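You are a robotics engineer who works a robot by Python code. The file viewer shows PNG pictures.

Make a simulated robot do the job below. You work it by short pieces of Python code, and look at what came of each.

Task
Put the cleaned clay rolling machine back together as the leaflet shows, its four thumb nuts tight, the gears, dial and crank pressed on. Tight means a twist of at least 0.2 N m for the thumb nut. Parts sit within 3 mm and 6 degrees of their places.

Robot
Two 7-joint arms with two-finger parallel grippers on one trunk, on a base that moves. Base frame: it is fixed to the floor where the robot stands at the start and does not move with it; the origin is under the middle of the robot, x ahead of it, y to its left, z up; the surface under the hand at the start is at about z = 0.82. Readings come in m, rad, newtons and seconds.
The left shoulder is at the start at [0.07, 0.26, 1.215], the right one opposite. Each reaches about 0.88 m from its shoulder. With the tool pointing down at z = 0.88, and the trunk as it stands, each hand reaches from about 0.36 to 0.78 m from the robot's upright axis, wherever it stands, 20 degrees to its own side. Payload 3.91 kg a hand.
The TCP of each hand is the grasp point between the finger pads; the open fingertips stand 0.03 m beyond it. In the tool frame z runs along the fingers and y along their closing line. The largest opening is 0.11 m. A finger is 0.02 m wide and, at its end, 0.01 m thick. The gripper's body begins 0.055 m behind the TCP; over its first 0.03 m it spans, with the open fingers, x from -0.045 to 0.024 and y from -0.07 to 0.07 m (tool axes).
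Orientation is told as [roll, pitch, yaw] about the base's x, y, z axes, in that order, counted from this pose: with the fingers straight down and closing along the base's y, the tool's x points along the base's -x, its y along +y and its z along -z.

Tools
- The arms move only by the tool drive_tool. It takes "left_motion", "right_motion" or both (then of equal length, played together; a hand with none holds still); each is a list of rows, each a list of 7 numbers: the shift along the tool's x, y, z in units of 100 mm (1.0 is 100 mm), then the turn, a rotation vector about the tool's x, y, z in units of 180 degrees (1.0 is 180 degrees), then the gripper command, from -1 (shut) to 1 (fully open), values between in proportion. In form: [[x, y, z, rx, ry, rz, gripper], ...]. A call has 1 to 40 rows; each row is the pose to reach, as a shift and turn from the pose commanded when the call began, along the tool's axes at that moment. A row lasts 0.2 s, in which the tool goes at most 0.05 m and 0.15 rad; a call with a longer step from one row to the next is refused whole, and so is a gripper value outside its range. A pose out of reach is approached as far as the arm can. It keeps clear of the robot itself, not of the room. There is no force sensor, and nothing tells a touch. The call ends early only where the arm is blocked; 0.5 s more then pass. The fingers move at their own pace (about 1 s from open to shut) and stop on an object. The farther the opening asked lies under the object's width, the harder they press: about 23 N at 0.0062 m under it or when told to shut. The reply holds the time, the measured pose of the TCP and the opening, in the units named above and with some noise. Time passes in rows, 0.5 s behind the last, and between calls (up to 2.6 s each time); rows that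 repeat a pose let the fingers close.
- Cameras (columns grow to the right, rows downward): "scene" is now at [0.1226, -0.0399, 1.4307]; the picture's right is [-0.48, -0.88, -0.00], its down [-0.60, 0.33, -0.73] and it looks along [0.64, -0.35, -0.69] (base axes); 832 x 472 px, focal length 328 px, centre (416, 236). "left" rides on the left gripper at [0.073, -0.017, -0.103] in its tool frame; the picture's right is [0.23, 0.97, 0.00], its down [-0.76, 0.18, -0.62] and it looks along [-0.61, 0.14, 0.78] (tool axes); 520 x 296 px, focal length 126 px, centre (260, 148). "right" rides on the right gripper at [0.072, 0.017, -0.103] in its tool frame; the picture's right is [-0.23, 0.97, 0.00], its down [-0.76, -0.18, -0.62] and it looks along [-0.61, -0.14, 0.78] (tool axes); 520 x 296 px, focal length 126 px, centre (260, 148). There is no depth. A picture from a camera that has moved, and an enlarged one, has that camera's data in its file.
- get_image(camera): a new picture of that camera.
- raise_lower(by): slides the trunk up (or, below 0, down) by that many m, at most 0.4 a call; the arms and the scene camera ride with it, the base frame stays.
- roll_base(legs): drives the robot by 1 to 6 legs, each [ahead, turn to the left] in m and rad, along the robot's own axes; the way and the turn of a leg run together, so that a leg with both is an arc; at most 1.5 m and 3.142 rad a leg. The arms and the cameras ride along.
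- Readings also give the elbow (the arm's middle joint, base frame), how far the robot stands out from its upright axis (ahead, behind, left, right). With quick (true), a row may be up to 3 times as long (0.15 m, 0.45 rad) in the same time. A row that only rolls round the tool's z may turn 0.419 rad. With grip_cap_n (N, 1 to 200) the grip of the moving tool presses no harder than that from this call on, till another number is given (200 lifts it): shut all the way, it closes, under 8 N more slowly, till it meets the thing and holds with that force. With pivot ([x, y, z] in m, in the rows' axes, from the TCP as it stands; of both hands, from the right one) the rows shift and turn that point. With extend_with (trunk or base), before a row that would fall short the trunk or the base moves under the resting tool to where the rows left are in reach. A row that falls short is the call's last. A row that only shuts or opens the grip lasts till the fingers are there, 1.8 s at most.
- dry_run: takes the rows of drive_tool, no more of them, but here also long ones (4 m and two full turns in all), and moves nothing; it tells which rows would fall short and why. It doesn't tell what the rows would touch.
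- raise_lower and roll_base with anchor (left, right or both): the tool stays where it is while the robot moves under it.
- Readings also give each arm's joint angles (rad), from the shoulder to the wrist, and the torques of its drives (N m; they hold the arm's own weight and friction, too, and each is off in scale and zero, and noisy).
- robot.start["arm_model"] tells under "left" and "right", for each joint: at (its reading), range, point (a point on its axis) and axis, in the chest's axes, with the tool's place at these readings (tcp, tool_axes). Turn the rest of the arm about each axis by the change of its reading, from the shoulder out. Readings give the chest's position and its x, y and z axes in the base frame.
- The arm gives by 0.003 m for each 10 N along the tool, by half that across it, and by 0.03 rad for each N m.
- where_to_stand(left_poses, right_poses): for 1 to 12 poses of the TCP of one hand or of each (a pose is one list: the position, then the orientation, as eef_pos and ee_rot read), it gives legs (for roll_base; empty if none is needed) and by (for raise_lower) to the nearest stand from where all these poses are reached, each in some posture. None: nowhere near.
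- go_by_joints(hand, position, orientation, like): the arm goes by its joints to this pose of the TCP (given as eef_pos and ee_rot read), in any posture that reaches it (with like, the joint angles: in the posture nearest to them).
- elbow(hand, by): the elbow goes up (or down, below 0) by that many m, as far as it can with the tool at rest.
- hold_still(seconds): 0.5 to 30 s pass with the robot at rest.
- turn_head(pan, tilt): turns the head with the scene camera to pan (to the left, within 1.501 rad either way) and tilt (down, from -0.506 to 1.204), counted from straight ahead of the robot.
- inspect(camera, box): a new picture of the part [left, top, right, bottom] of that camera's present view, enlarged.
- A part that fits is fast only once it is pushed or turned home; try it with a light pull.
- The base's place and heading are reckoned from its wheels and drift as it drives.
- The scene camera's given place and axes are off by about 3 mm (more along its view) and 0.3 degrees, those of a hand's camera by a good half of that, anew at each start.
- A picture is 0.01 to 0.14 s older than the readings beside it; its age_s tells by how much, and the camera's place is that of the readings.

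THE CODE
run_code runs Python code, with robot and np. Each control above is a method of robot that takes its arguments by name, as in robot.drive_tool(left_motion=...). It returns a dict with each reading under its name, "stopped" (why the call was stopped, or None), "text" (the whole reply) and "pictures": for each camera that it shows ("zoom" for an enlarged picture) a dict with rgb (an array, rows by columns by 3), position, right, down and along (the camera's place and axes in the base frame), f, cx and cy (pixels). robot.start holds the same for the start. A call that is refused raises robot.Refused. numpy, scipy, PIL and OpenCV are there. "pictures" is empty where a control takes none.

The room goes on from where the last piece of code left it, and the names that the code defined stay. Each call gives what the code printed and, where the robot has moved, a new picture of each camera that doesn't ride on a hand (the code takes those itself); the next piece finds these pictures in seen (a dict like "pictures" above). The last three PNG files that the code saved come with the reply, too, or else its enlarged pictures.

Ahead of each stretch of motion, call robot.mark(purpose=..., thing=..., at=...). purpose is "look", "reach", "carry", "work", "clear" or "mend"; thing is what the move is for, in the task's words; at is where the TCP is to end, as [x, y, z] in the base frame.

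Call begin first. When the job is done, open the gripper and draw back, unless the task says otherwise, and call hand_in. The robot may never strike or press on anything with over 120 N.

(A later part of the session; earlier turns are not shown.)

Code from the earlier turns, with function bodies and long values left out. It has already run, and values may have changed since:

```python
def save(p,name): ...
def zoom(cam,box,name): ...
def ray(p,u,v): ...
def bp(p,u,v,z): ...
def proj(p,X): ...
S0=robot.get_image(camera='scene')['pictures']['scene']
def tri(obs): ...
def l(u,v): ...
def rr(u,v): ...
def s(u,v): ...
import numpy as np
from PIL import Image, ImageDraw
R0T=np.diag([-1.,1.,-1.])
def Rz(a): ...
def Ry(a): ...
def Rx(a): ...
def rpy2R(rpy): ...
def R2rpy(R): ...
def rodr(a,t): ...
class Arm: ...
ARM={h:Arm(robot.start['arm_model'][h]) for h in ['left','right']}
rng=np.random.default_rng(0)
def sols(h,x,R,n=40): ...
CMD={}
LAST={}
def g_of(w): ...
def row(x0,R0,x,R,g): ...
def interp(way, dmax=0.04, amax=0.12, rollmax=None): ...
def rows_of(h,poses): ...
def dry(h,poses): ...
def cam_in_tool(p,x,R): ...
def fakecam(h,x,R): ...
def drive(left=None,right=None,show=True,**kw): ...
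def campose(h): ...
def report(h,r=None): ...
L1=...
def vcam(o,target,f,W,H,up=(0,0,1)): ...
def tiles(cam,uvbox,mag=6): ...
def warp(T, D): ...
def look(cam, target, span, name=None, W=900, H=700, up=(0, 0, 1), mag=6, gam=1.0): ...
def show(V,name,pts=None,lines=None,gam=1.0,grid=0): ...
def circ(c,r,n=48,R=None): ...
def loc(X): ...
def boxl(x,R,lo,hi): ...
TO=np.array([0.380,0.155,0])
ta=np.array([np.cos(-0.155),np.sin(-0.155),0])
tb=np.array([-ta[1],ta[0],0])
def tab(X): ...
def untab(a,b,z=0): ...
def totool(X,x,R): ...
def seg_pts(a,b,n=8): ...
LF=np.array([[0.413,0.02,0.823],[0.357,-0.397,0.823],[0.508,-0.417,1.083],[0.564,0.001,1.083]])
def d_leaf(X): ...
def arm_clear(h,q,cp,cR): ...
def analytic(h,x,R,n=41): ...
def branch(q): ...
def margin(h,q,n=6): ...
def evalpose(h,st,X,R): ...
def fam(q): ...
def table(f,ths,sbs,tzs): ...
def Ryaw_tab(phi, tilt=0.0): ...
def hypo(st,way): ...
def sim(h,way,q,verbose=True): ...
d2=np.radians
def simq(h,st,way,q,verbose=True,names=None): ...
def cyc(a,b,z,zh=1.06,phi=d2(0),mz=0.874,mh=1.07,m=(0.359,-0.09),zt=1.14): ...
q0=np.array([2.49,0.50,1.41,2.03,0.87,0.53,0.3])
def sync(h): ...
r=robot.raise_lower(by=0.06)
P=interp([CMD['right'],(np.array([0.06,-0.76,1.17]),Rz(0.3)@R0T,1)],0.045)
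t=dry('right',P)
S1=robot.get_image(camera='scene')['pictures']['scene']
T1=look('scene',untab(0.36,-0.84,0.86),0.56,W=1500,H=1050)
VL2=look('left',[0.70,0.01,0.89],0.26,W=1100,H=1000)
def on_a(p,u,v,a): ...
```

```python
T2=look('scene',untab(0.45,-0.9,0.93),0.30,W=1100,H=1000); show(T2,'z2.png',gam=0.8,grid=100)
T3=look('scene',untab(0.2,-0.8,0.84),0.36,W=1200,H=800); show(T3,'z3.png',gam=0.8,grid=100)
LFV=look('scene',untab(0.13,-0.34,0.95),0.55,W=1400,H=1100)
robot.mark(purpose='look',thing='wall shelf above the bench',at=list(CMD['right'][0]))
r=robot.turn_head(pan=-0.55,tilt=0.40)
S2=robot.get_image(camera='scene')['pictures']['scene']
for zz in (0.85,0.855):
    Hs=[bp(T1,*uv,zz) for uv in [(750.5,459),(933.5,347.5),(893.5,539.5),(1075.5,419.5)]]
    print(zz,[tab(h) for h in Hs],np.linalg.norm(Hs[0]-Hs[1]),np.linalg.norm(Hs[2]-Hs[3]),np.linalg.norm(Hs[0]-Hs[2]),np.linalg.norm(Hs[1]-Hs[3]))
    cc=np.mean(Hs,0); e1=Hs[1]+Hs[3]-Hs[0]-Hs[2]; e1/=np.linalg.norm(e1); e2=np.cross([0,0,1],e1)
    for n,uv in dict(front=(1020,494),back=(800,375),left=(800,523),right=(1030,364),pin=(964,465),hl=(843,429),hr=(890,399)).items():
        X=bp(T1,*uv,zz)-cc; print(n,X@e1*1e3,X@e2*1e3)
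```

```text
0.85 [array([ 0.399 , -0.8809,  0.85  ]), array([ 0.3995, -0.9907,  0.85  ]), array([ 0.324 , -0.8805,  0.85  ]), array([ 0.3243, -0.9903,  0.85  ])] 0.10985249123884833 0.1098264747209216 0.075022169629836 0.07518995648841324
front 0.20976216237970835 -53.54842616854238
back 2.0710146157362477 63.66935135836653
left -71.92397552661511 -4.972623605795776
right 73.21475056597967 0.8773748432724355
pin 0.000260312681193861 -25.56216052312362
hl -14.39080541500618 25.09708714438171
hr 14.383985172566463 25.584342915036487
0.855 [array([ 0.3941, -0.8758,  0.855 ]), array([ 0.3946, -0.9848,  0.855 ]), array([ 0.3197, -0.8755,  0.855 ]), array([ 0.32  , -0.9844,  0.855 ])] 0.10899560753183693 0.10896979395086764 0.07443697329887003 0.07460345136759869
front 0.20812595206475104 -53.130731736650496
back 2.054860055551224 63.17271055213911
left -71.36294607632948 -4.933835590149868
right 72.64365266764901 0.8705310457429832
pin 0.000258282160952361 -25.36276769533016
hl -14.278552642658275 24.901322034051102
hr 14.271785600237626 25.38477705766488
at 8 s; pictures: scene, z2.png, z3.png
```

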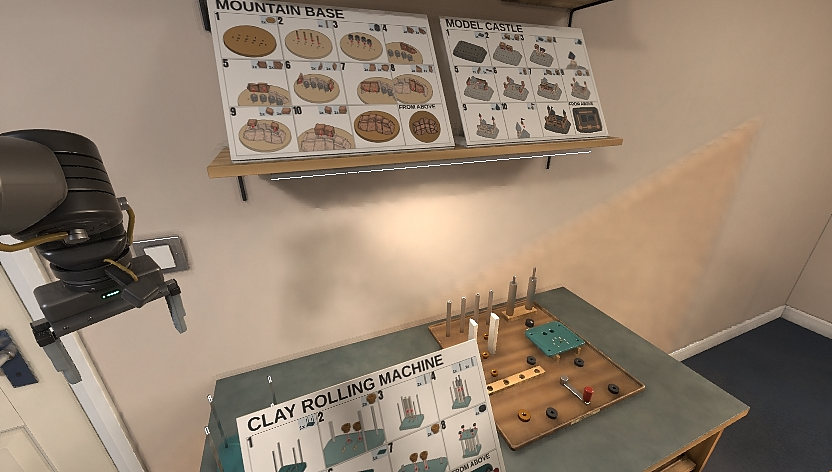

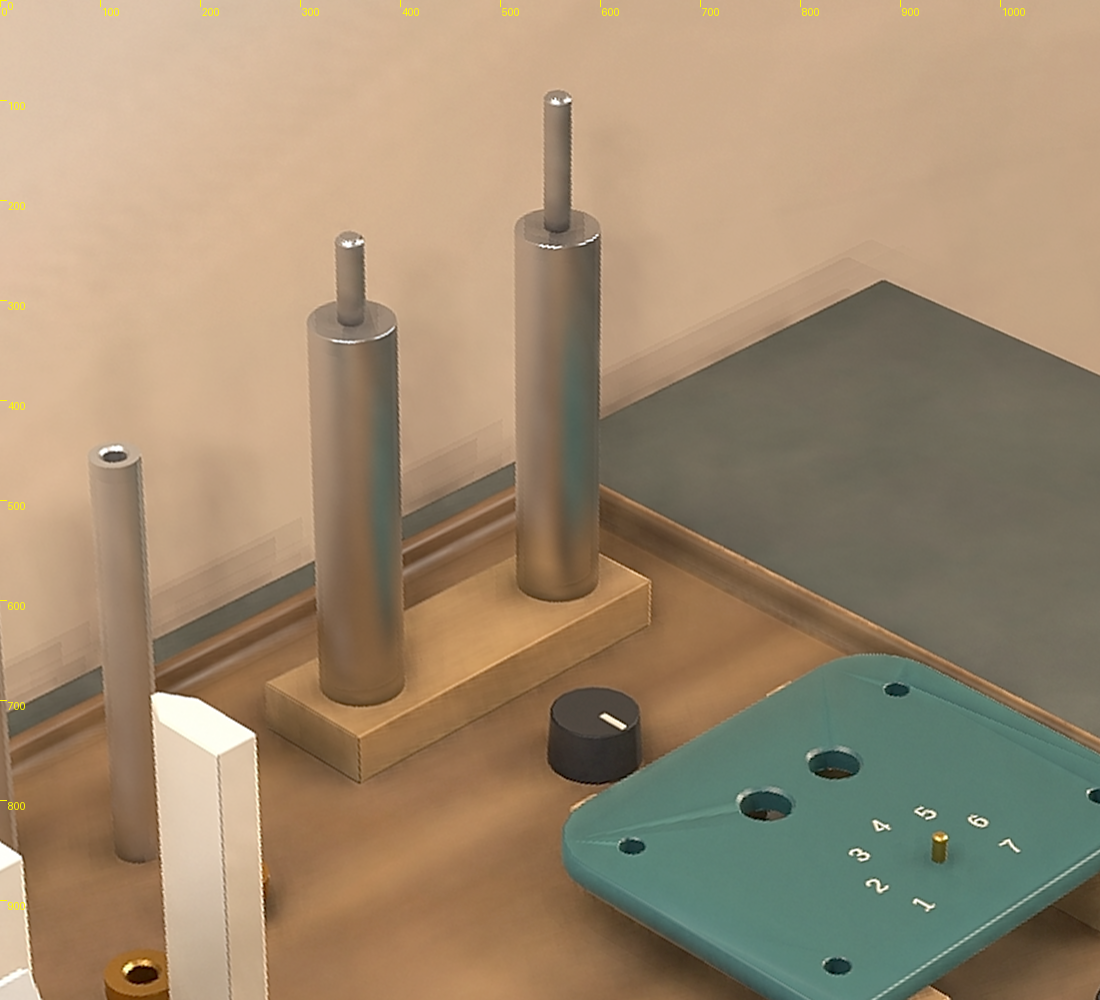

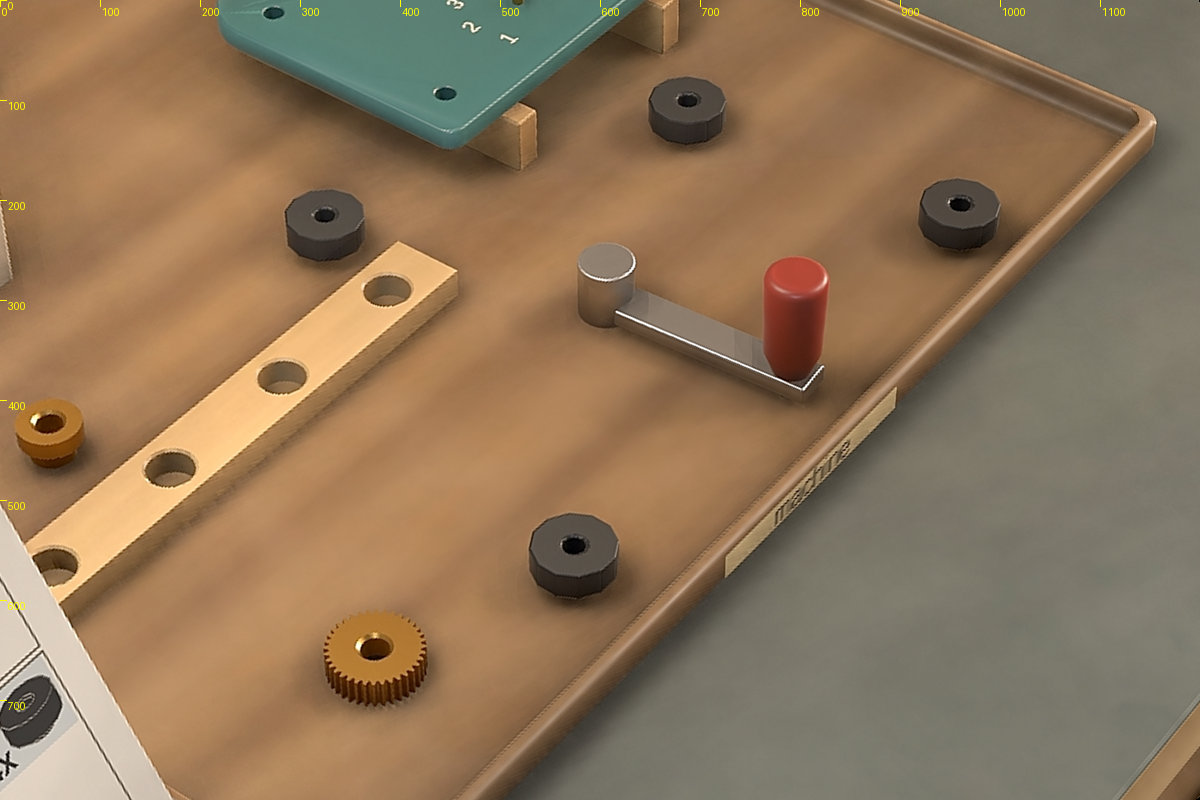

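```python
Za=zoom('scene',[180,140,318,218],'z1.png'); Zb=zoom('scene',[520,115,658,193],'z2.png')
for a in (0.3,0.35,0.4,0.45): print(a,on_a(S2,209,178,a),on_a(S2,622,144,a),on_a(S2,271,180,a),on_a(S2,591,153,a))
print(on_a(S2,244,200,0.60),on_a(S2,548,168,0.60))
def vert(p,base_uv,zb,top_uv):
    B=bp(p,*base_uv,zb); o,d=ray(p,*top_uv); t=((B-o)[:2]@d[:2])/(d[:2]@d[:2]); return tab(B),tab(o+t*d)
print('tube1',vert(T1,(98,636),0.826,(48.5,350)));print('tube2',vert(T1,(206,576),0.826,(166.5,293)));print('tube4',vert(T1,(405,465),0.826,(382,189)))
print('r1',vert(T2,(362,684),0.842,(352,321)),vert(T2,(362,684),0.842,(350,238))[1]); print('r2',vert(T2,(558,580),0.842,(557.5,229)),vert(T2,(558,580),0.842,(557.5,97))[1])
print('block',vert(T2,(359,782),0.826,(359,738)))
print('scr2',vert(T1,(484,685),0.826,(461,402)))
for n,uv in dict(a=(461,402),b=(487,385),c=(416,357),d=(420,378),e=(446,361)).items(): print(n,tab(bp(T1,*uv,0.947)))
for n,uv in dict(a=(299,489),b=(325,472),c=(253,443)).items(): print(n,tab(bp(T1,*uv,0.947)))
for n,uv,z in [('b1',(411,552),.839),('b2',(432,693),.839),('b3',(526,799),.839),('gear',(793,1022),.836),('n1',(976,948),.837),('n2',(1344,672),.837),('n3',(1106,562),.837),('n4',(780,637),.837),('dial',(723,368),.841),('hub',(1023,697),.847),('knob',(1192,724),.865)]: print(n,tab(bp(T1,*uv,z)))
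```

```text
0.3 [ 0.3    -0.1506  1.4215] [ 0.3    -0.9517  1.427 ] [ 0.3    -0.2272  1.4118] [ 0.3    -0.8619  1.4127]
0.35 [ 0.35   -0.1419  1.4117] [ 0.35   -1.0206  1.4177] [ 0.35   -0.2259  1.401 ] [ 0.35   -0.9221  1.4021]
0.4 [ 0.4    -0.1332  1.4019] [ 0.4    -1.0895  1.4085] [ 0.4    -0.2247  1.3903] [ 0.4    -0.9823  1.3914]
0.45 [ 0.45   -0.1246  1.3921] [ 0.45   -1.1584  1.3992] [ 0.45   -0.2234  1.3796] [ 0.45   -1.0425  1.3808]
[ 0.6    -0.1562  1.3069] [ 0.6    -1.0439  1.3119]
tube1 (array([ 0.5192, -0.6539,  0.826 ]), array([ 0.519 , -0.6544,  0.9535]))
tube2 (array([ 0.5195, -0.7044,  0.826 ]), array([ 0.5191, -0.7049,  0.9538]))
tube4 (array([ 0.5203, -0.8052,  0.826 ]), array([ 0.5199, -0.8057,  0.9541]))
r1 (array([ 0.5193, -0.8911,  0.842 ]), array([ 0.5192, -0.8911,  0.9624])) [ 0.5191 -0.8912  0.9882]
r2 (array([ 0.5199, -0.9727,  0.842 ]), array([ 0.5201, -0.9725,  0.9617])) [ 0.5201 -0.9725  1.0038]
block (array([ 0.5   , -0.8718,  0.826 ]), array([ 0.4998, -0.8721,  0.8413]))
scr2 (array([ 0.3939, -0.7349,  0.826 ]), array([ 0.3944, -0.7344,  0.9513]))
a [ 0.3993 -0.7383  0.947 ]
b [ 0.4006 -0.7514  0.947 ]
c [ 0.4316 -0.746   0.947 ]
d [ 0.4206 -0.7383  0.947 ]
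e [ 0.4221 -0.7515  0.947 ]
a [ 0.3996 -0.6681  0.947 ]
b [ 0.4009 -0.68    0.947 ]
c [ 0.4312 -0.6739  0.947 ]
b1 [ 0.4606 -0.7584  0.839 ]
b2 [ 0.3919 -0.7093  0.839 ]
b3 [ 0.3264 -0.6947  0.839 ]
gear [ 0.1922 -0.6849  0.836 ]
n1 [ 0.1711 -0.7486  0.837 ]
n2 [ 0.1649 -0.9471  0.837 ]
n3 [ 0.2674 -0.939   0.837 ]
n4 [ 0.3258 -0.8203  0.837 ]
dial [ 0.4611 -0.929   0.841 ]
hub [ 0.2326 -0.8463  0.847 ]
knob [ 0.1696 -0.8578  0.865 ]
at 8 s; pictures: z1.png, z2.png
```

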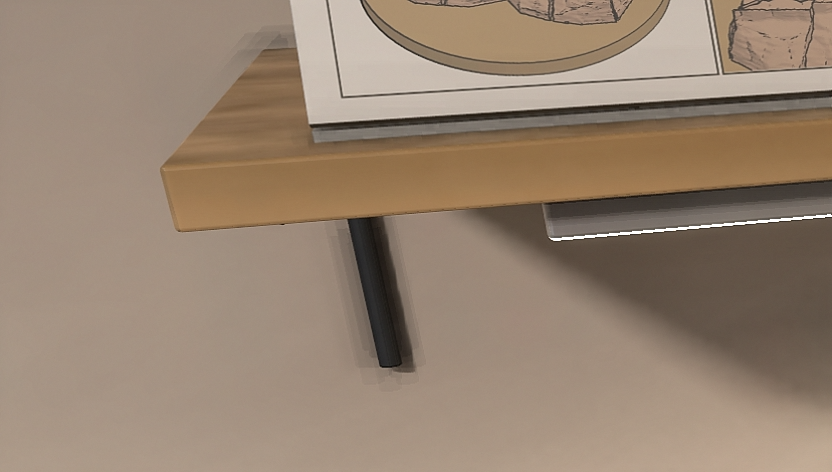

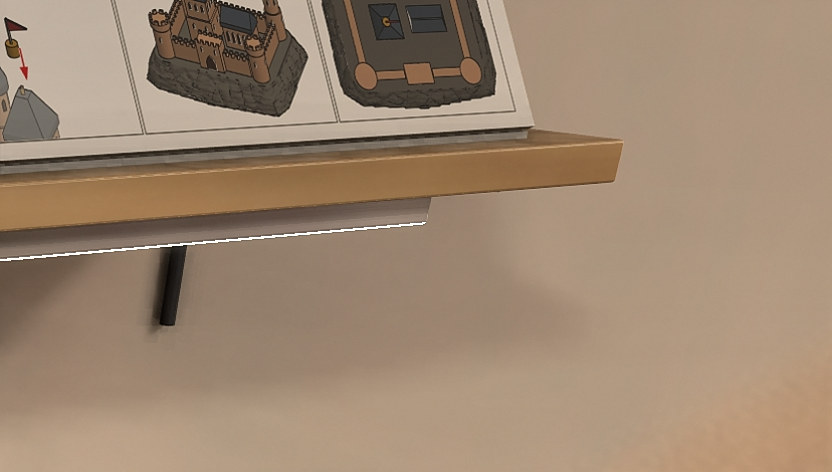

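```python
X=np.array([0.10,-0.62,1.17]); R=Rz(1.57)@R0T
Q=[q for q in analytic('right',X-[0,0,1.275],R,n=31) if fam(q)=='F+']; q=max(Q,key=lambda q:margin('right',q)); print(q)
robot.mark(purpose='reach',thing='first bushing',at=list(X))
try:
    r=robot.go_by_joints(hand='right',position=[float(v) for v in X],orientation=[0,0,1.57],like=[float(v) for v in q]); print(r['text'])
    CMD['right']=(X,R,1.0); report('right',r)
except robot.Refused as e: print('refused',e)
```

```text
[2.3831 0.5074 1.1913 2.1907 1.0633 0.4939 0.1751]
refused it found no way there; nothing moved
at 8 s; pictures: scene
```

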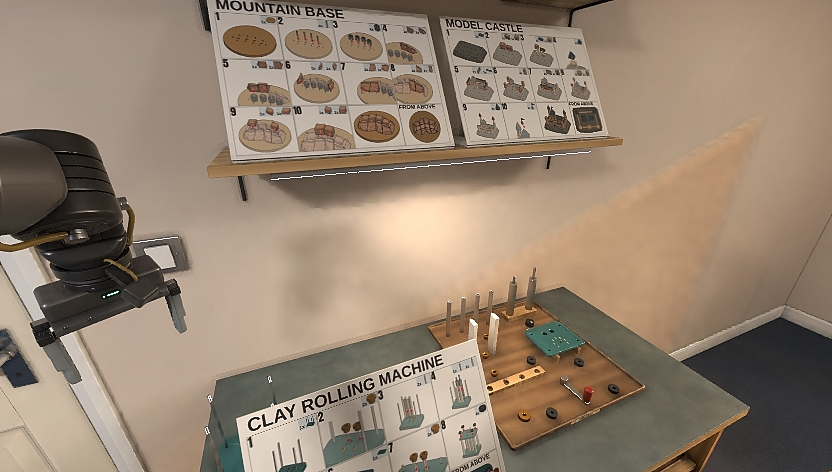

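```python
from scipy.optimize import minimize
qs=np.array(LAST['right_joint angles']); qe=q.copy()
def legcost(qa,qb,h='right'):
    F=[ARM[h].fk(qa+(qb-qa)*t) for t in np.linspace(0,1,11)]; X=np.array([f[0] for f in F])
    d=X[-1]-X[0]; L=np.linalg.norm(d)+1e-9; t=np.clip((X-X[0])@d/L**2,0,1); dev=np.linalg.norm(X-X[0]-t[:,None]*d,axis=1).max()
    sink=min(X[0,2],X[-1,2])-X[:,2].min(); path=np.linalg.norm(np.diff(X,axis=0),axis=1).sum()
    return dev,sink,path,X,F
def cost(qm):
    c=0
    for a,b in ((qs,qm),(qm,qe)):
        dev,sink,path,X,F=legcost(a,b); c+=path+0.05*np.abs(b-a).max()+30*max(0,dev-0.15)+30*max(0,sink-0.02)+10*max(0,-0.25-X[:,2].min())+10*max(0,X[:,1].max()+0.5)+10*max(0,X[:,0].max()-0.25)+10*max(0,-0.1-X[:,0].min())
    return c
rg=ARM['right'].rng; best=[]
for i in range(5):
    q0_=(qs+qe)/2+rng.normal(0,0.4,7); q0_[5]=rng.uniform(-1.5,0.5); q0_[3]=rng.uniform(0.3,2)
    res=minimize(cost,np.clip(q0_,rg[:,0]+.15,rg[:,1]-.15),bounds=[(a+.15,b-.15) for a,b in rg],method='SLSQP',options=dict(maxiter=40))
    best.append((res.fun,res.x)); print(round(res.fun,3),np.round(res.x,2),[np.round(legcost(a,b)[:3],3) for a,b in ((qs,res.x),(res.x,qe))],ARM['right'].fk(res.x)[0])
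```

```text
3.214 [ 2.82  1.31  0.09  0.72  0.88 -1.86  1.47] [array([0.183, 0.   , 1.163]), array([0.15 , 0.   , 0.663])] [ 0.0907 -0.9458  0.1659]
2.444 [-0.03  1.93  0.84  0.37 -1.32 -1.81  0.44] [array([0.15, 0.  , 0.59]), array([0.167, 0.   , 1.091])] [ 0.045  -0.9262  0.1641]
2.088 [ 2.75  1.7   1.39  0.19 -1.32 -1.41  0.07] [array([0.15 , 0.   , 0.906]), array([0.154, 0.   , 0.72 ])] [ 0.0203 -0.9479  0.0893]
2.806 [ 0.1   2.05  0.86  0.18 -1.32 -1.58  2.02] [array([0.152, 0.   , 0.625]), array([0.172, 0.   , 1.062])] [ 0.0177 -0.9226  0.1632]
3.58 [-0.04  1.83 -0.44  0.65  0.59 -1.86  1.5 ] [array([0.19 , 0.   , 0.695]), array([0.162, 0.   , 1.099])] [ 0.095  -0.9426  0.1865]
at 8 s; pictures: none, as the robot has not moved
```

```python
def cost2(v):
    L=[qs,v[:7],v[7:],qe]; c=0
    for a,b in zip(L[:-1],L[1:]):
        dev,sink,path,X,F=legcost(a,b); c+=path+0.04*np.linalg.norm(b-a)+30*max(0,dev-0.12)+30*max(0,sink-0.02)+10*max(0,-0.2-X[:,2].min())
    return c
bd=[(a+.15,b-.15) for a,b in rg]; bd[3]=(0.45,2.3)
v0=np.array([0.9,1.75,-1.2,0.5,-0.3,-0.6,0.5, 2.2,1.4,1.5,0.5,0.3,-0.6,0.3])
res=minimize(cost2,v0,bounds=bd*2,method='SLSQP',options=dict(maxiter=60)); v=res.x; L=[qs,v[:7],v[7:],qe]
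print(res.fun)
for a,b in zip(L[:-1],L[1:]):
    x,R,_,_=ARM['right'].fk(b); print(np.round(b,2),np.round(legcost(a,b)[:3],3),x,R[:,2])
```

```text
1.1730098914927911
[ 0.84  1.38 -0.78  0.53 -1.32 -1.86  0.6 ] [0.061 0.009 0.299] [ 0.1392 -0.9398 -0.1142] [-0.8038 -0.5735  0.1581]
[ 0.9   1.42  1.39  0.53  1.32 -1.86  0.39] [0.017 0.001 0.059] [ 0.1548 -0.9399 -0.1026] [ 0.8201 -0.2875 -0.4948]
[2.38 0.51 1.19 2.19 1.06 0.49 0.18] [0.047 0.02  0.427] [ 0.1   -0.62  -0.105] [ 0.0002 -0.0001 -1.    ]
at 8 s; pictures: none, as the robot has not moved
```

```python
bd[4]=(-0.5,0.5); bd[5]=(-1.3,1)
res=minimize(cost2,v0,bounds=bd*2,method='SLSQP',options=dict(maxiter=60)); v=res.x; L=[qs,v[:7],v[7:],qe]
for a,b in zip(L[:-1],L[1:]):
    x,R,_,_=ARM['right'].fk(b); print(np.round(b,2),np.round(legcost(a,b)[:3],3),x,R[:,2])
def goq(h,q,cp,cR=np.eye(3)):
    x,R,_,_=ARM[h].fk(q); x=cR@x+cp; R=cR@R
    r=robot.go_by_joints(hand=h,position=[float(k) for k in x],orientation=[float(k) for k in R2rpy(R)],like=[float(k) for k in q])
    CMD[h]=(x,R,CMD[h][2]); LAST.clear(); LAST.update(r); print(r['stopped']); report(h,r); return r
robot.mark(purpose='reach',thing='first bushing',at=[0.10,-0.62,1.17])
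try:
    for b in L[1:]:
        r=goq('right',b,np.array([0,0,1.275]))
        if r['stopped'] or np.abs(np.array(r['right_joint angles'])-b).max()>0.5: print('differs'); break
except robot.Refused as e: print('refused',e)
```

```text
[ 0.78  1.56 -1.32  0.45 -0.02 -1.3   0.58] [0.09  0.016 0.435] [ 0.0693 -1.056  -0.0049] [-0.6441 -0.6666  0.3752]
[ 2.16  1.58  1.46  0.45  0.02 -1.3   0.39] [0.    0.    0.001] [ 0.069  -1.056  -0.0048] [ 0.6664 -0.6673  0.3326]
[2.38 0.51 1.19 2.19 1.06 0.49 0.18] [0.093 0.006 0.557] [ 0.1   -0.62  -0.105] [ 0.0002 -0.0001 -1.    ]
refused it found no way there; nothing moved
at 8 s; pictures: scene
```

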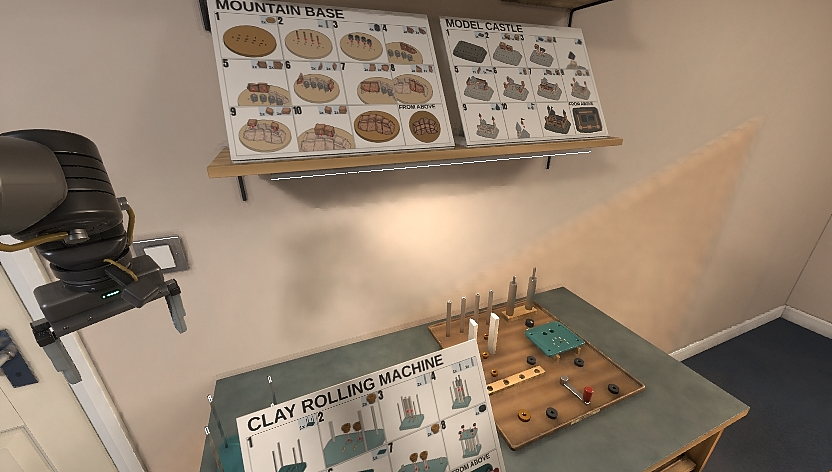

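```python
x,R,_,_=ARM['right'].fk(L[1]); x=x+[0,0,1.275]
print(R2rpy(R),dry('right',interp([CMD['right'],(x,R,1)],0.045,0.14)))
print(robot.where_to_stand(right_poses=[[float(k) for k in list(x)+list(R2rpy(R))]])['text'])
print(robot.where_to_stand(right_poses=[[0.10,-0.62,1.17,0,0,1.57]])['text'])
for q4 in (0.3,0.45,0.6,0.8):
    qq=np.array([0.8,1.6,-1.3,q4,0,-0.5,0.6]); x,R,_,_=ARM['right'].fk(qq); x=x+[0,0,1.275]
    print(q4,x,dry('right',interp([CMD['right'],(x,R,1)],0.045,0.14)))
```

```text
[-1.9609 -0.1638 -0.7013] every row is in reach
legs: [[0.0, -1.571], [0.15, 0.0], [0.0, 1.571]]
by: 0.0
legs: []
by: 0.0
0.3 [ 0.1001 -1.1307  1.2666] every row is in reach
0.45 [ 0.1644 -1.1236  1.2314] every row is in reach
0.6 [ 0.2271 -1.1057  1.197 ] every row is in reach
0.8 [ 0.3056 -1.0656  1.1538] every row is in reach
at 8 s; pictures: scene
```

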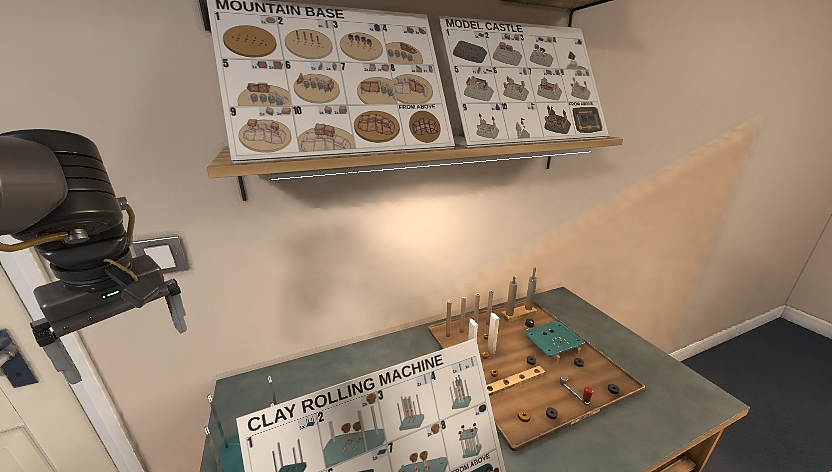

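```python
def probe(h,q,cp=np.array([0,0,1.275])):
    x,R,_,_=ARM[h].fk(np.array(q)); x=x+cp
    r=robot.where_to_stand(**{h+'_poses':[[float(k) for k in list(x)+list(R2rpy(R))]]}); return r['text'].replace('\n',' ')
for q4 in (0.45,0.6,0.75,0.9,1.1):
    print(q4,probe('right',[0.8,1.56,-1.3,q4,0,-1.3,0.6]),'|',probe('right',[2.16,1.58,1.46,q4,0,-1.3,0.4]),'|',probe('right',[0.8,1.56,-1.3,q4,0,-0.5,0.6]))
```

```text
0.45 legs: [[0.0, -1.571], [0.15, 0.0], [0.0, 1.571]] by: 0.0 | legs: [[0.0, -1.571], [0.15, 0.0], [0.0, 1.571]] by: 0.0 | legs: [[0.0, -1.571], [0.15, 0.0], [0.0, 1.571]] by: 0.0
0.6 legs: [[0.0, -1.571], [0.15, 0.0], [0.0, 1.571]] by: 0.0 | legs: [[0.0, -1.571], [0.15, 0.0], [0.0, 1.571]] by: 0.0 | legs: [[0.0, -1.571], [0.15, 0.0], [0.0, 1.571]] by: 0.0
0.75 legs: [[0.0, -1.571], [0.15, 0.0], [0.0, 1.571]] by: 0.0 | legs: [[0.0, -1.571], [0.15, 0.0], [0.0, 1.571]] by: 0.0 | legs: [[0.0, -1.571], [0.15, 0.0], [0.0, 1.571]] by: 0.0
0.9 legs: [[0.0, -1.571], [0.15, 0.0], [0.0, 1.571]] by: 0.0 | legs: [[0.0, 0.785], [-0.1061, 0.0], [0.0, -0.785]] by: 0.0 | legs: [[0.0, -1.571], [0.15, 0.0], [0.0, 1.571]] by: 0.0
1.1 legs: [[0.0, -1.571], [0.075, 0.0], [0.0, 1.571]] by: 0.0 | legs: [[0.0, -1.571], [0.075, 0.0], [0.0, 1.571]] by: 0.0 | legs: [[0.0, -1.571], [0.075, 0.0], [0.0, 1.571]] by: 0.0
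at 8 s; pictures: scene
```

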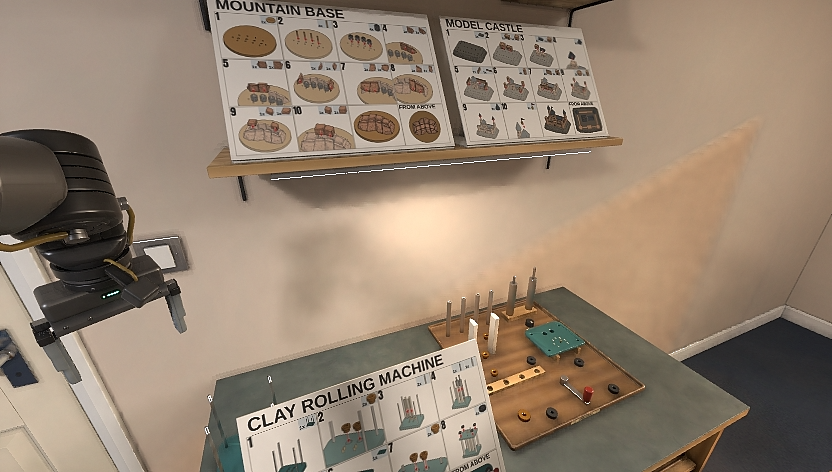

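```python
cands=[]
for X in ([0.10,-0.62,1.25],[0.10,-0.75,1.2],[0.1,-0.85,1.15],[0.05,-0.88,1.1],[0.15,-0.8,1.25],[0.0,-0.7,1.15]):
    for yaw in (1.57,0.6):
        Q=[q for q in analytic('right',np.array(X)-[0,0,1.275],Rz(yaw)@R0T,n=31) if fam(q)=='F+']
        if Q:
            q=max(Q,key=lambda q:margin('right',q))
            if margin('right',q)>0.1: cands.append(q)
print(len(cands))
ok=False
for q in cands:
    try:
        goq('right',q,np.array([0,0,1.275])); ok=True; break
    except robot.Refused as e: print(np.round(q,2),np.round(legcost(qs,q)[:2],2),e)
```

```text
10
[2.52 0.37 1.08 2.09 1.06 0.73 0.26] [0.52 0.  ] it found no way there; nothing moved
[2.52 0.37 1.08 2.09 1.06 0.73 1.23] [0.52 0.  ] it found no way there; nothing moved
[2.6  0.68 1.24 1.61 1.06 0.7  0.52] [0.6 0. ] it found no way there; nothing moved
[2.6  0.68 1.24 1.61 1.06 0.7  1.49] [0.6 0. ] it found no way there; nothing moved
[2.69 1.01 1.28 1.04 1.16 0.8  0.82] [0.61 0.  ] it found no way there; nothing moved
[2.69 1.01 1.28 1.04 1.16 0.8  1.79] [0.61 0.  ] it found no way there; nothing moved
[2.72 0.74 1.33 1.22 1.16 0.94 0.87] [0.56 0.  ] it found no way there; nothing moved
[2.72 0.74 1.33 1.22 1.16 0.94 1.84] [0.56 0.  ] it found no way there; nothing moved
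[2.59 0.81 1.04 1.86 1.06 0.51 0.15] [0.65 0.  ] it found no way there; nothing moved
[2.59 0.81 1.04 1.86 1.06 0.51 1.12] [0.65 0.  ] it found no way there; nothing moved
at 8 s; pictures: scene
```

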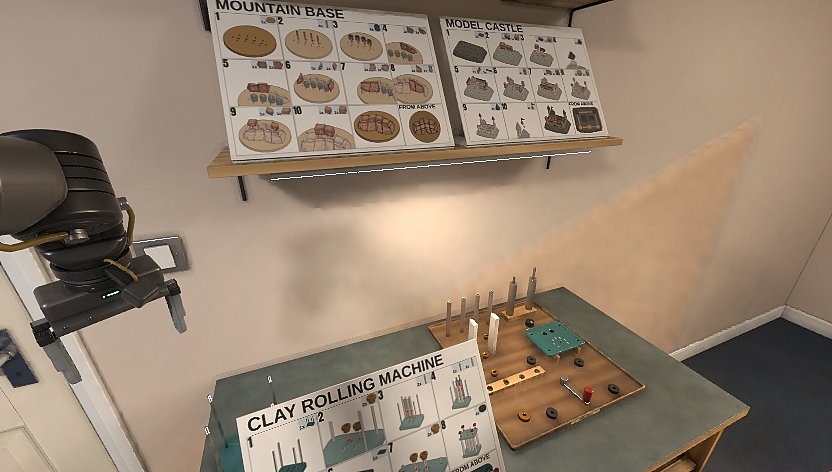

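```python
def fkb(h,Q):
    A=ARM[h]; Q=np.asarray(Q); sh=Q.shape[:-1]; Q=Q.reshape(-1,7); X=np.tile(A.tcp,(len(Q),1))
    for i in range(6,-1,-1):
        a=A.A[i]; t=(Q[:,i]-A.q0[i])[:,None]; v=X-A.P[i]
        X=A.P[i]+v*np.cos(t)+np.cross(a,v)*np.sin(t)+np.outer(v@a,a)*(1-np.cos(t))
    return X.reshape(sh+(3,))
def legs(Qa,Qb,h='right'):
    t=np.linspace(0,1,9)[:,None]; X=fkb(h,Qa[...,None,:]*(1-t)+Qb[...,None,:]*t)
    d=X[...,-1:,:]-X[...,:1,:]; L2=(d**2).sum(-1)+1e-9; s=np.clip(((X-X[...,:1,:])*d).sum(-1)/L2,0,1)
    dev=np.linalg.norm(X-X[...,:1,:]-s[...,None]*d,axis=-1).max(-1); sink=np.minimum(X[...,0,2],X[...,-1,2])-X[...,2].min(-1)
    c=np.linalg.norm(np.diff(X,axis=-2),axis=-1).sum(-1)+0.05*np.linalg.norm(Qb-Qa,axis=-1)
    return c+1e3*((dev>0.14)|(sink>0.02)|(X[...,2].min(-1)<-0.2))
def samp(n):
    Q=np.c_[rng.uniform(0.2,2.6,n),rng.uniform(1.0,2.0,n),rng.uniform(-1.6,2.0,n),rng.uniform(0.7,1.3,n),rng.uniform(-.6,.6,n),rng.uniform(-1.75,-0.6,n),rng.uniform(0.2,0.6,n)]
    return Q[np.abs(Q[:,1]-np.pi/2)>0.15]
Q=samp(20000); c1=legs(np.tile(qs,(len(Q),1)),Q); c3=legs(Q,np.tile(qe,(len(Q),1)))
print('one via',(c1+c3).min())
Qa=Q[np.argsort(c1)[:min(400,(c1<100).sum())]]; ca=np.sort(c1)[:len(Qa)]
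ia=rng.permutation(np.where(c1<100)[0])[:400]; ib=rng.permutation(np.where(c3<100)[0])[:400]; print(len(ia),len(ib))
C=np.array([c1[i]+legs(np.tile(Q[i],(len(ib),1)),Q[ib])+c3[ib] for i in ia])
order=np.argsort(C.min(1))[:8]
for k in order: print(round(C[k].min(),2),np.round(Q[ia[k]],2),np.round(Q[ib[C[k].argmin()]],2),fkb('right',Q[ia[k]]),fkb('right',Q[ib[C[k].argmin()]]))
```

```text
one via 1002.0185685743938
400 400
1.53 [ 1.09  1.76 -0.71  0.93 -0.43 -1.64  0.3 ] [ 1.88  1.37  0.75  0.97  0.55 -1.74  0.39] [ 0.0808 -0.9955  0.0885] [ 0.0835 -0.9788  0.088 ]
1.54 [ 0.6   1.39 -0.9   0.73  0.28 -1.6   0.2 ] [ 0.98  1.18  1.82  0.8   0.55 -1.75  0.45] [ 0.2162 -0.991  -0.1128] [ 0.2283 -0.9521 -0.1544]
1.55 [ 0.39  1.35 -1.29  0.73  0.49 -1.61  0.32] [ 0.98  1.18  1.82  0.8   0.55 -1.75  0.45] [ 0.1974 -0.9752 -0.1766] [ 0.2283 -0.9521 -0.1544]
1.55 [ 0.25  1.75 -1.    0.82  0.   -1.52  0.44] [ 1.83  1.36  0.96  0.82  0.44 -1.72  0.44] [ 0.1198 -1.0223  0.0528] [ 0.1295 -0.9882  0.0483]
1.56 [ 0.47  1.77 -0.56  0.87 -0.49 -1.37  0.56] [ 1.88  1.37  0.75  0.97  0.55 -1.74  0.39] [ 0.1386 -1.0295  0.0704] [ 0.0835 -0.9788  0.088 ]
1.56 [ 0.95  1.76 -1.18  0.85 -0.55 -1.44  0.3 ] [ 1.83  1.36  0.96  0.82  0.44 -1.72  0.44] [ 0.0595 -1.0265  0.0058] [ 0.1295 -0.9882  0.0483]
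1.56 [ 2.3   1.85 -1.48  0.9  -0.46 -1.63  0.42] [ 2.31  1.75  1.28  0.74  0.46 -1.69  0.2 ] [ 0.0198 -0.9985 -0.0687] [-0.067  -0.9713 -0.1322]
1.57 [ 0.36  1.93 -0.96  0.8  -0.34 -1.38  0.45] [ 1.88  1.37  0.75  0.97  0.55 -1.74  0.39] [ 0.0535 -1.0253  0.1582] [ 0.0835 -0.9788  0.088 ]
at 8 s; pictures: none, as the robot has not moved
```

```python
cp0=np.array([0,0,1.275])
def tryq(qs_,label):
    for q in qs_:
        try:
            r=goq('right',q,cp0); print(label,'wanted',np.round(q,2)); return np.array(r['right_joint angles'])
        except robot.Refused as e: print(label,np.round(q,2),e)
    return None
robot.mark(purpose='reach',thing='first bushing',at=[0.10,-0.62,1.17])
q1=tryq([Q[ia[k]] for k in np.argsort(C.min(1))[:15]],'leg1')
if q1 is not None:
    c2=legs(np.tile(q1,(len(Q),1)),Q)+c3; o=np.argsort(c2)[:15]; print(c2[o])
    q2=tryq([Q[i] for i in o if c2[i]<100],'leg2')
    if q2 is not None:
        q3=tryq([qe]+cands,'leg3')
```

```text
None
right t 10.9 cmd [ 0.0808 -0.9955  1.3635] read-cmd [ 0.6949 -1.2411 -0.0116] cam-cmd [-0.5229 -0.7123 -0.0721] rot mrad [-0.3 -3.  -0. ] w 0.11
   q [-0.661  2.084 -0.731  0.492 -1.21   0.024  1.85 ] tau [ 7.78 20.47 -1.8  -6.05  0.08 -1.14  0.02] chest [-0.0003, -0.0008, 1.2741]
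leg1 wanted [ 1.09  1.76 -0.71  0.93 -0.43 -1.64  0.3 ]
[1.4259 1.4262 1.4301 1.4345 1.4349 1.4427 1.4523 1.4631 1.4741 1.4831 1.486  1.5105 1.5125 1.5358 1.5473]
None
right t 15.2 cmd [ 0.1666 -0.9881  1.2097] read-cmd [-0.0353 -0.4458 -0.1312] cam-cmd [-1.0928 -0.6154 -0.5646] rot mrad [-0.5 -3.9 -2.5] w 0.11
   q [ 0.911  1.328  1.744  0.738 -0.319 -1.703  0.649] tau [ 0.3  16.65 -4.7   4.09 -0.57  0.42  0.14] chest [0.0002, 0.0001, 1.2757]
leg2 wanted [ 0.94  1.33  1.69  0.74 -0.23 -1.71  0.58]
None
right t 18.7 cmd [ 0.1  -0.62  1.17] read-cmd [ 0.7892 -1.1269 -0.0112] cam-cmd [-0.1337 -0.9745  0.9051] rot mrad [ 1.5  5.2 -4.7] w 0.11
   q [2.344 0.534 1.216 2.204 1.075 0.45  0.171] tau [  7.26 -11.43  -6.44  -2.61   0.19  -0.07   0.1 ] chest [0.001, -0.0007, 1.2902]
leg3 wanted [2.38 0.51 1.19 2.19 1.06 0.49 0.18]
at 19 s; pictures: scene
```

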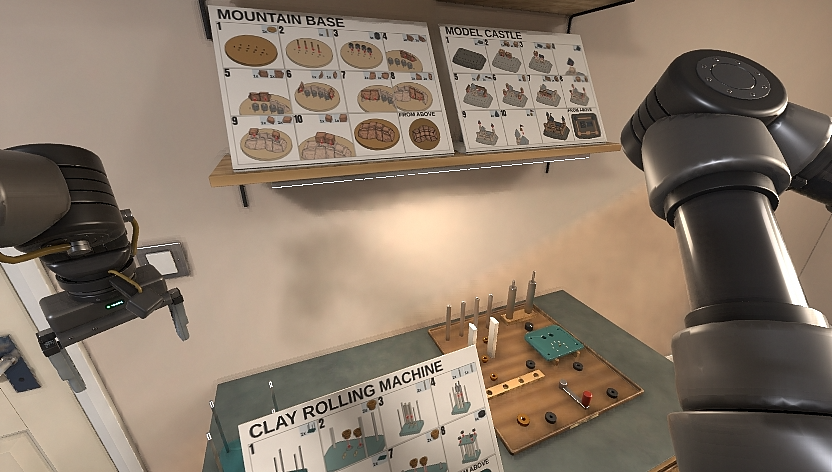

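```python
def hypo(st,way,cz=1.29):
    cp=untab(st[0],st[1],st[3]); cR=Rz(st[2]-0.155)
    return [(cR.T@(X-cp)+np.array([0,0,cz]),cR.T@R,1) for X,R in way]
def cyc(a,b,z,zh=1.03,phi=0,mz=0.874,mh=1.05,m=(0.359,-0.09),zt=1.06,tilt=0,phm=93):
    Rp=Ryaw_tab(d2(phi),tilt); Rm=Ryaw_tab(d2(phm),tilt); ph=lambda t:Ryaw_tab(d2(phi+(phm-phi)*t),tilt)
    return [(untab(a,b,zh),Rp),(untab(a,b,z),Rp),(untab(a,b,zh),Rp),(untab(0.38,-0.60,zt),ph(.3)),(untab(0.38,-0.35,zt),ph(.6)),(untab(*m,mh),Rm),(untab(*m,mz),Rm),(untab(*m,mh),Rm),(untab(0.38,-0.35,zt),ph(.6)),(untab(0.38,-0.60,zt),ph(.3))]
CY=[('b1',cyc(.46,-.758,.86)),('t4',cyc(.52,-.806,.94,zh=0.97,mz=0.96,mh=1.12,m=(0.368,-0.046))),('plate',cyc(.375,-.935,.885,zh=0.98,mz=1.0,phi=90)),('nut2',cyc(.165,-.947,.86,mz=1.0,m=(0.30,-0.158))),('gear',cyc(.19,-.686,.86,mz=1.02)),('dial',cyc(.461,-.929,.862,zh=0.95,mz=1.02,phi=141,tilt=0.4,phm=150)),('r2',cyc(.52,-.9725,.95,zh=0.99,mz=.96,mh=1.08,phi=141,tilt=0.6,phm=180))]
for th,sb,tz in [(52,-0.49,1.27),(52,-0.51,1.24),(48,-0.50,1.24),(56,-0.51,1.24)]:
  st=(-0.305,sb-0.269*np.sin(d2(th-75)),d2(th),tz); print('---',th,sb,tz,st[1])
  for nm,cy in CY:
    way=[(untab(0.33,-0.70,1.10),Ryaw_tab(d2(45)))]+cy
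    print(nm,dry('right',hypo(st,way))[:150].replace('right hand would fall short','').replace('(1 is at the shoulder)',''))
```

```text
--- 52 -0.49 1.27 -0.38489332643638535
b1 every row is in reach
t4 : row 3 (row 3: joint 3 at its end ; short by 0.003 m and 0.0 rad; another posture of the arm reaches
plate : row 2, 3, 4 (row 2: the arm can't take that pose from this posture; short by 0.006 m and 0.017 rad; another posture of th
nut2 every row is in reach
gear every row is in reach
dial : row 5, 6, 7, 8, 9, 10, 11 (row 5: joint 1, 7 at its end ; short by 0.026 m and 0.454 rad; another p
r2 : row 5, 6, 7, 8, 9, 10, 11 (row 5: joint 7 at its end ; short by 0.021 m and 0.314 rad; another post
--- 52 -0.51 1.24 -0.40489332643638537
b1 every row is in reach
t4 : row 7, 9 (row 7: joint 3 at its end ; short by 0.01 m and 0.017 rad; another posture of the arm rea
plate every row is in reach
nut2 every row is in reach
gear every row is in reach
dial : row 5, 6, 7, 8, 9, 10, 11 (row 5: joint 1, 7 at its end ; short by 0.029 m and 0.506 rad; another p
r2 : row 5, 6, 7, 8, 9, 10, 11 (row 5: joint 7 at its end ; short by 0.024 m and 0.367 rad; another post
--- 48 -0.5 1.24 -0.37787655557006194
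b1 every row is in reach
t4 : row 7, 9 (row 7: joint 3 at its end ; short by 0.009 m and 0.017 rad; another posture of the arm re
plate every row is in reach
nut2 every row is in reach
gear every row is in reach
dial : row 2, 3, 4, 5, 6, 7, 8, 9, 10, 11 (row 2: joint 1, 7 at its end ; short by 0.011 m and 0.175 rad; 
r2 : row 2, 3, 4, 5, 6, 7, 8, 9, 10, 11 (row 2: joint 1, 7 at its end ; short by 0.014 m and 0.175 rad; 
--- 56 -0.51 1.24 -0.42242216645102487
b1 every row is in reach
t4 every row is in reach
plate every row is in reach
nut2 every row is in reach
gear every row is in reach
dial : row 6, 7, 8, 9, 10, 11 (row 6: joint 3, 7 at its end ; short by 0.042 m and 1.03 rad; another postu
r2 : row 5, 6, 7, 8, 9, 10, 11 (row 5: joint 7 at its end ; short by 0.025 m and 0.367 rad; another post
at 19 s; pictures: scene
```

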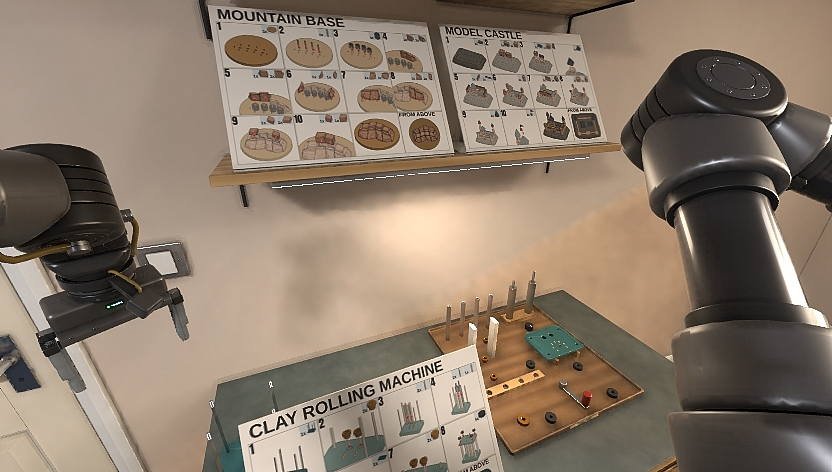

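```python
rb=np.array(LAST['robot x, y, heading']); print(rb)
goal=untab(-0.305,-0.412); d=goal[:2]-rb[:2]; h1=np.arctan2(-d[1],-d[0]); hg=d2(55)-0.155
LG=[[0,float(h1-rb[2])],[-float(np.linalg.norm(d)),0],[0,float(hg-h1)]]; print(LG,goal)
xe=goal+Rz(hg)@np.array([0.1,-0.62,1.145])
robot.mark(purpose='reach',thing='first bushing',at=[float(k) for k in xe])
r=robot.raise_lower(by=-0.025); print(r['stopped'],r['chest position'],r['right_eef_pos'])
r=robot.roll_base(legs=LG); print(r['text']); LAST.clear(); LAST.update(r)
for h in CMD: print(sync(h))
```

```text
[-0.0028  0.0003  0.002 ]
[[0, 1.6555438413631292], [-0.20604960952782767, 0], [0, -0.8526127527662479]] [ 0.0151 -0.205   0.    ]
None [-0.0008, 0.0005, 1.2652] [0.0987, -0.6199, 1.1451]
time: 28.0
left_eef_pos: [0.4015, 0.3278, 1.1954]
left_ee_rot: [-0.005, -0.15, 1.159]
left_gripper_width: 0.1101
left_joint angles: [2.281, -0.11, -2.564, 1.204, -0.761, 0.862, -2.983]
left_joint torques: [21.43, 4.19, 2.68, -4.78, -0.14, -0.05, -0.04]
left_elbow: [0.1328, 0.2001, 1.4887]
right_eef_pos: [0.5322, -0.5691, 1.1445]
right_ee_rot: [0.002, 0.0, 2.362]
right_gripper_width: 0.11
right_joint angles: [2.347, 0.534, 1.213, 2.204, 1.077, 0.45, 0.168]
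right_joint torques: [6.82, -11.02, -6.26, -2.71, 0.16, -0.08, 0.04]
right_elbow: [0.5572, -0.3385, 1.4911]
trunk travel left (down, up): [-0.775, 0.165]
robot x, y, heading: [0.0184, -0.2096, 0.798]
stands out: [0.688, 0.284, 0.323, 0.721]
chest position: [0.0196, -0.207, 1.2649]
chest axes: [[0.6995, 0.7146, 0.0001], [-0.7146, 0.6995, 0.0006], [0.0004, -0.0005, 1.0]]
head pan, tilt: [-0.552, 0.4]
(array([0.4008, 0.328 , 1.1943]), array([[-0.3982, -0.915 ,  0.0659],
       [-0.9048,  0.4035,  0.1357],
       [-0.1507, -0.0056, -0.9886]]))
(array([ 0.5318, -0.5713,  1.146 ]), array([[ 0.7111, -0.7031, -0.0023],
       [-0.7031, -0.7111, -0.0026],
       [ 0.0002,  0.0035, -1.    ]]))
at 28 s; pictures: scene
```

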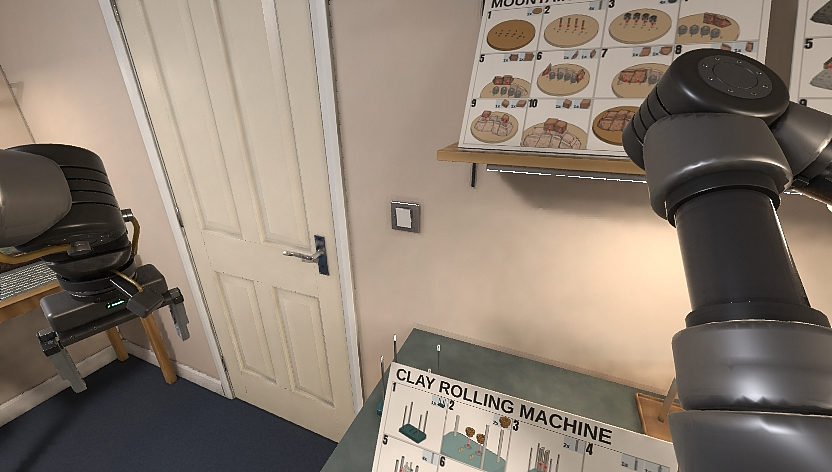

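```python
S3=robot.get_image(camera='scene')['pictures']['scene']
MC=np.array([0.6946,0.0022,0.841]); MYAW=d2(-95.65)
def mach(x,y,z=0.0): return MC+Rz(MYAW)@np.array([x,y,z])*1e-3
VS3=look('scene',mach(0,0,120),0.30,W=1100,H=900)
show(VS3,'z1.png',pts=[mach(x,y,151) for x in (-54,54) for y in (-37,37)]+[LF[3],untab(0.6023,0.0024,0.822)],gam=0.8,grid=100)
print(tri([(S2,209,178),(S3,439,160)]),tab(tri([(S2,209,178),(S3,439,160)])[0]))
R3=robot.get_image(camera='right')['pictures']['right']; Image.fromarray(R3['rgb']).resize((1040,592),Image.LANCZOS).save('z2.png')
print(L1['position'],VL2['position'],S0['position'],S1['position'])
```

```text
(array([ 0.766 , -0.0383,  1.4011]), [0.0013981412005598572, 0.0013981412005597033]) [ 0.4112 -0.1314  1.4011]
[0.5727 0.0562 1.2516] [0.574  0.0538 1.3104] [ 0.1226 -0.0399  1.4307] [ 0.1227 -0.0399  1.491 ]
at 28 s; pictures: z1.png, z2.png
```

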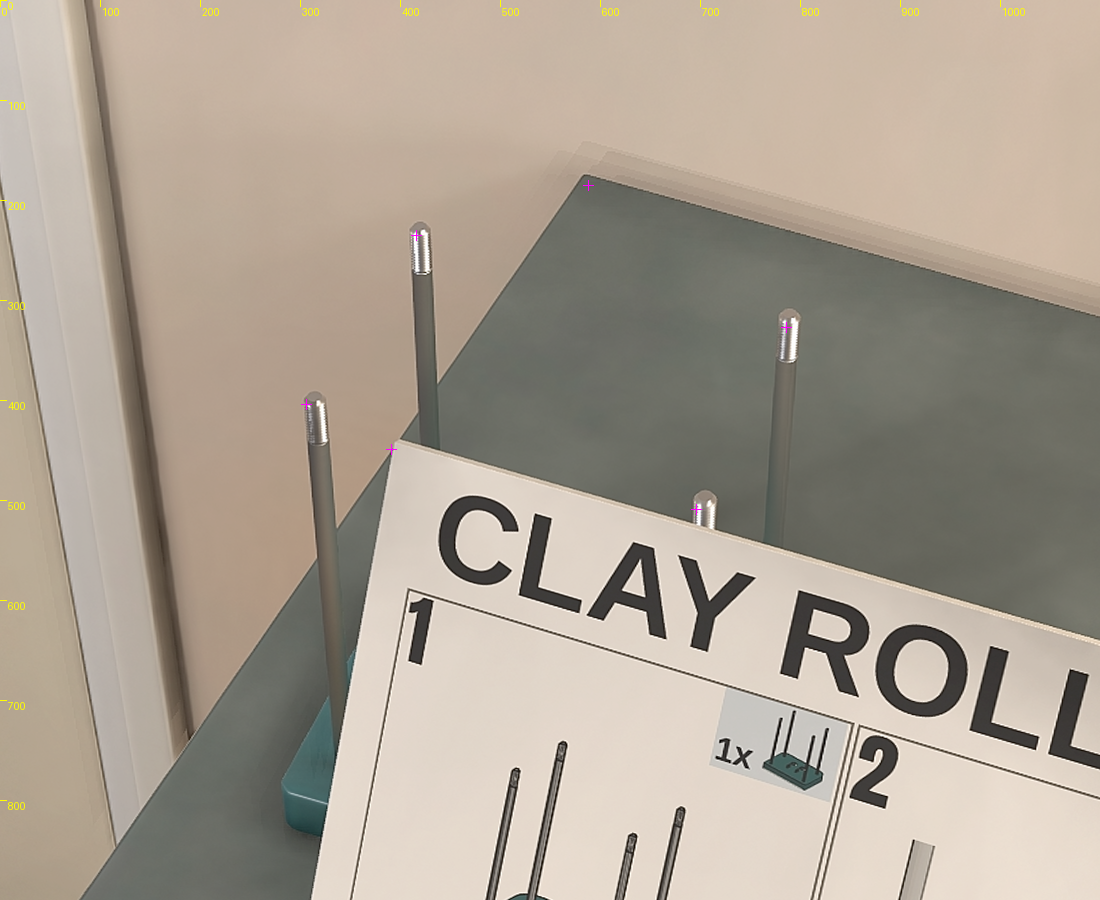

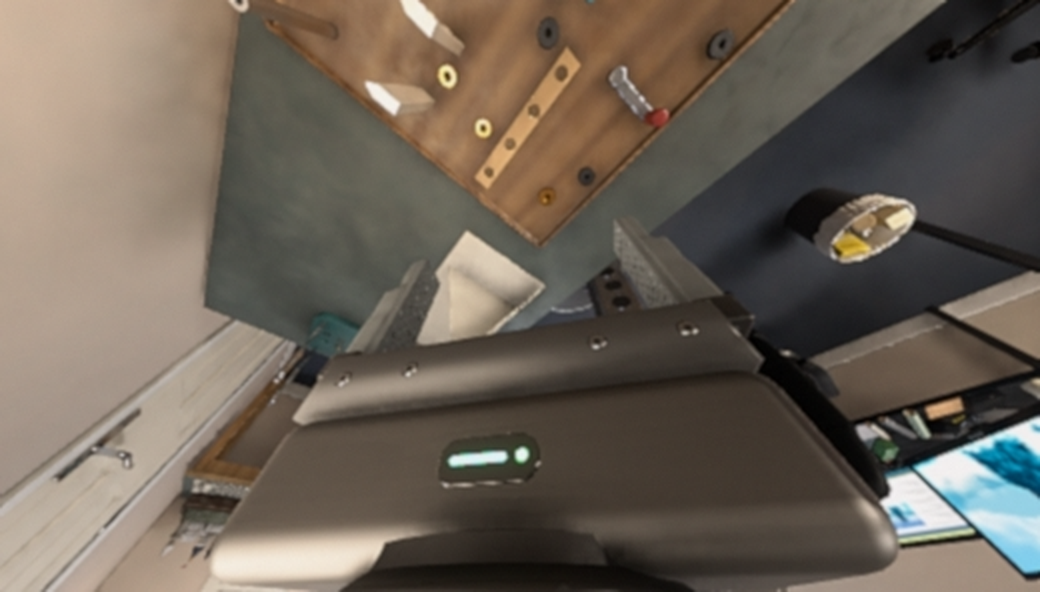

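```python
def ortho(cam,center,span,z,name=None,W=1000,H=800,mag=4,gam=0.8):
    p=robot.get_image(camera=cam)['pictures'][cam]; o=p['position']
    V=dict(position=o,along=np.array([0,0,-1.]),right=-tb,down=-ta,f=(o[2]-z)*W/span,W=W,H=H)
    cc=np.array(center)-o; V['cx']=W/2-V['f']*(cc@V['right'])/(o[2]-z); V['cy']=H/2-V['f']*(cc@V['down'])/(o[2]-z)
    uu,vv=np.meshgrid(np.arange(W)+.5,np.arange(H)+.5)
    D=V['along']+((uu-V['cx'])/V['f'])[...,None]*V['right']+((vv-V['cy'])/V['f'])[...,None]*V['down']
    Ds=D[::20,::20].reshape(-1,3); Ds=Ds[Ds@p['along']>0.1]; uv=proj(p,o+Ds)
    T=tiles(cam,[uv[:,0].min()-2,uv[:,1].min()-2,uv[:,0].max()+3,uv[:,1].max()+3],mag); V['rgb']=warp(T,D); V['src']=p
    if name: show(V,name,gam=gam,grid=100)
    return V
O1=ortho('right',untab(0.37,-0.75),0.55,0.83,'z1.png',W=1100,H=1150)
```

```text
at 28 s; pictures: z1.png
```

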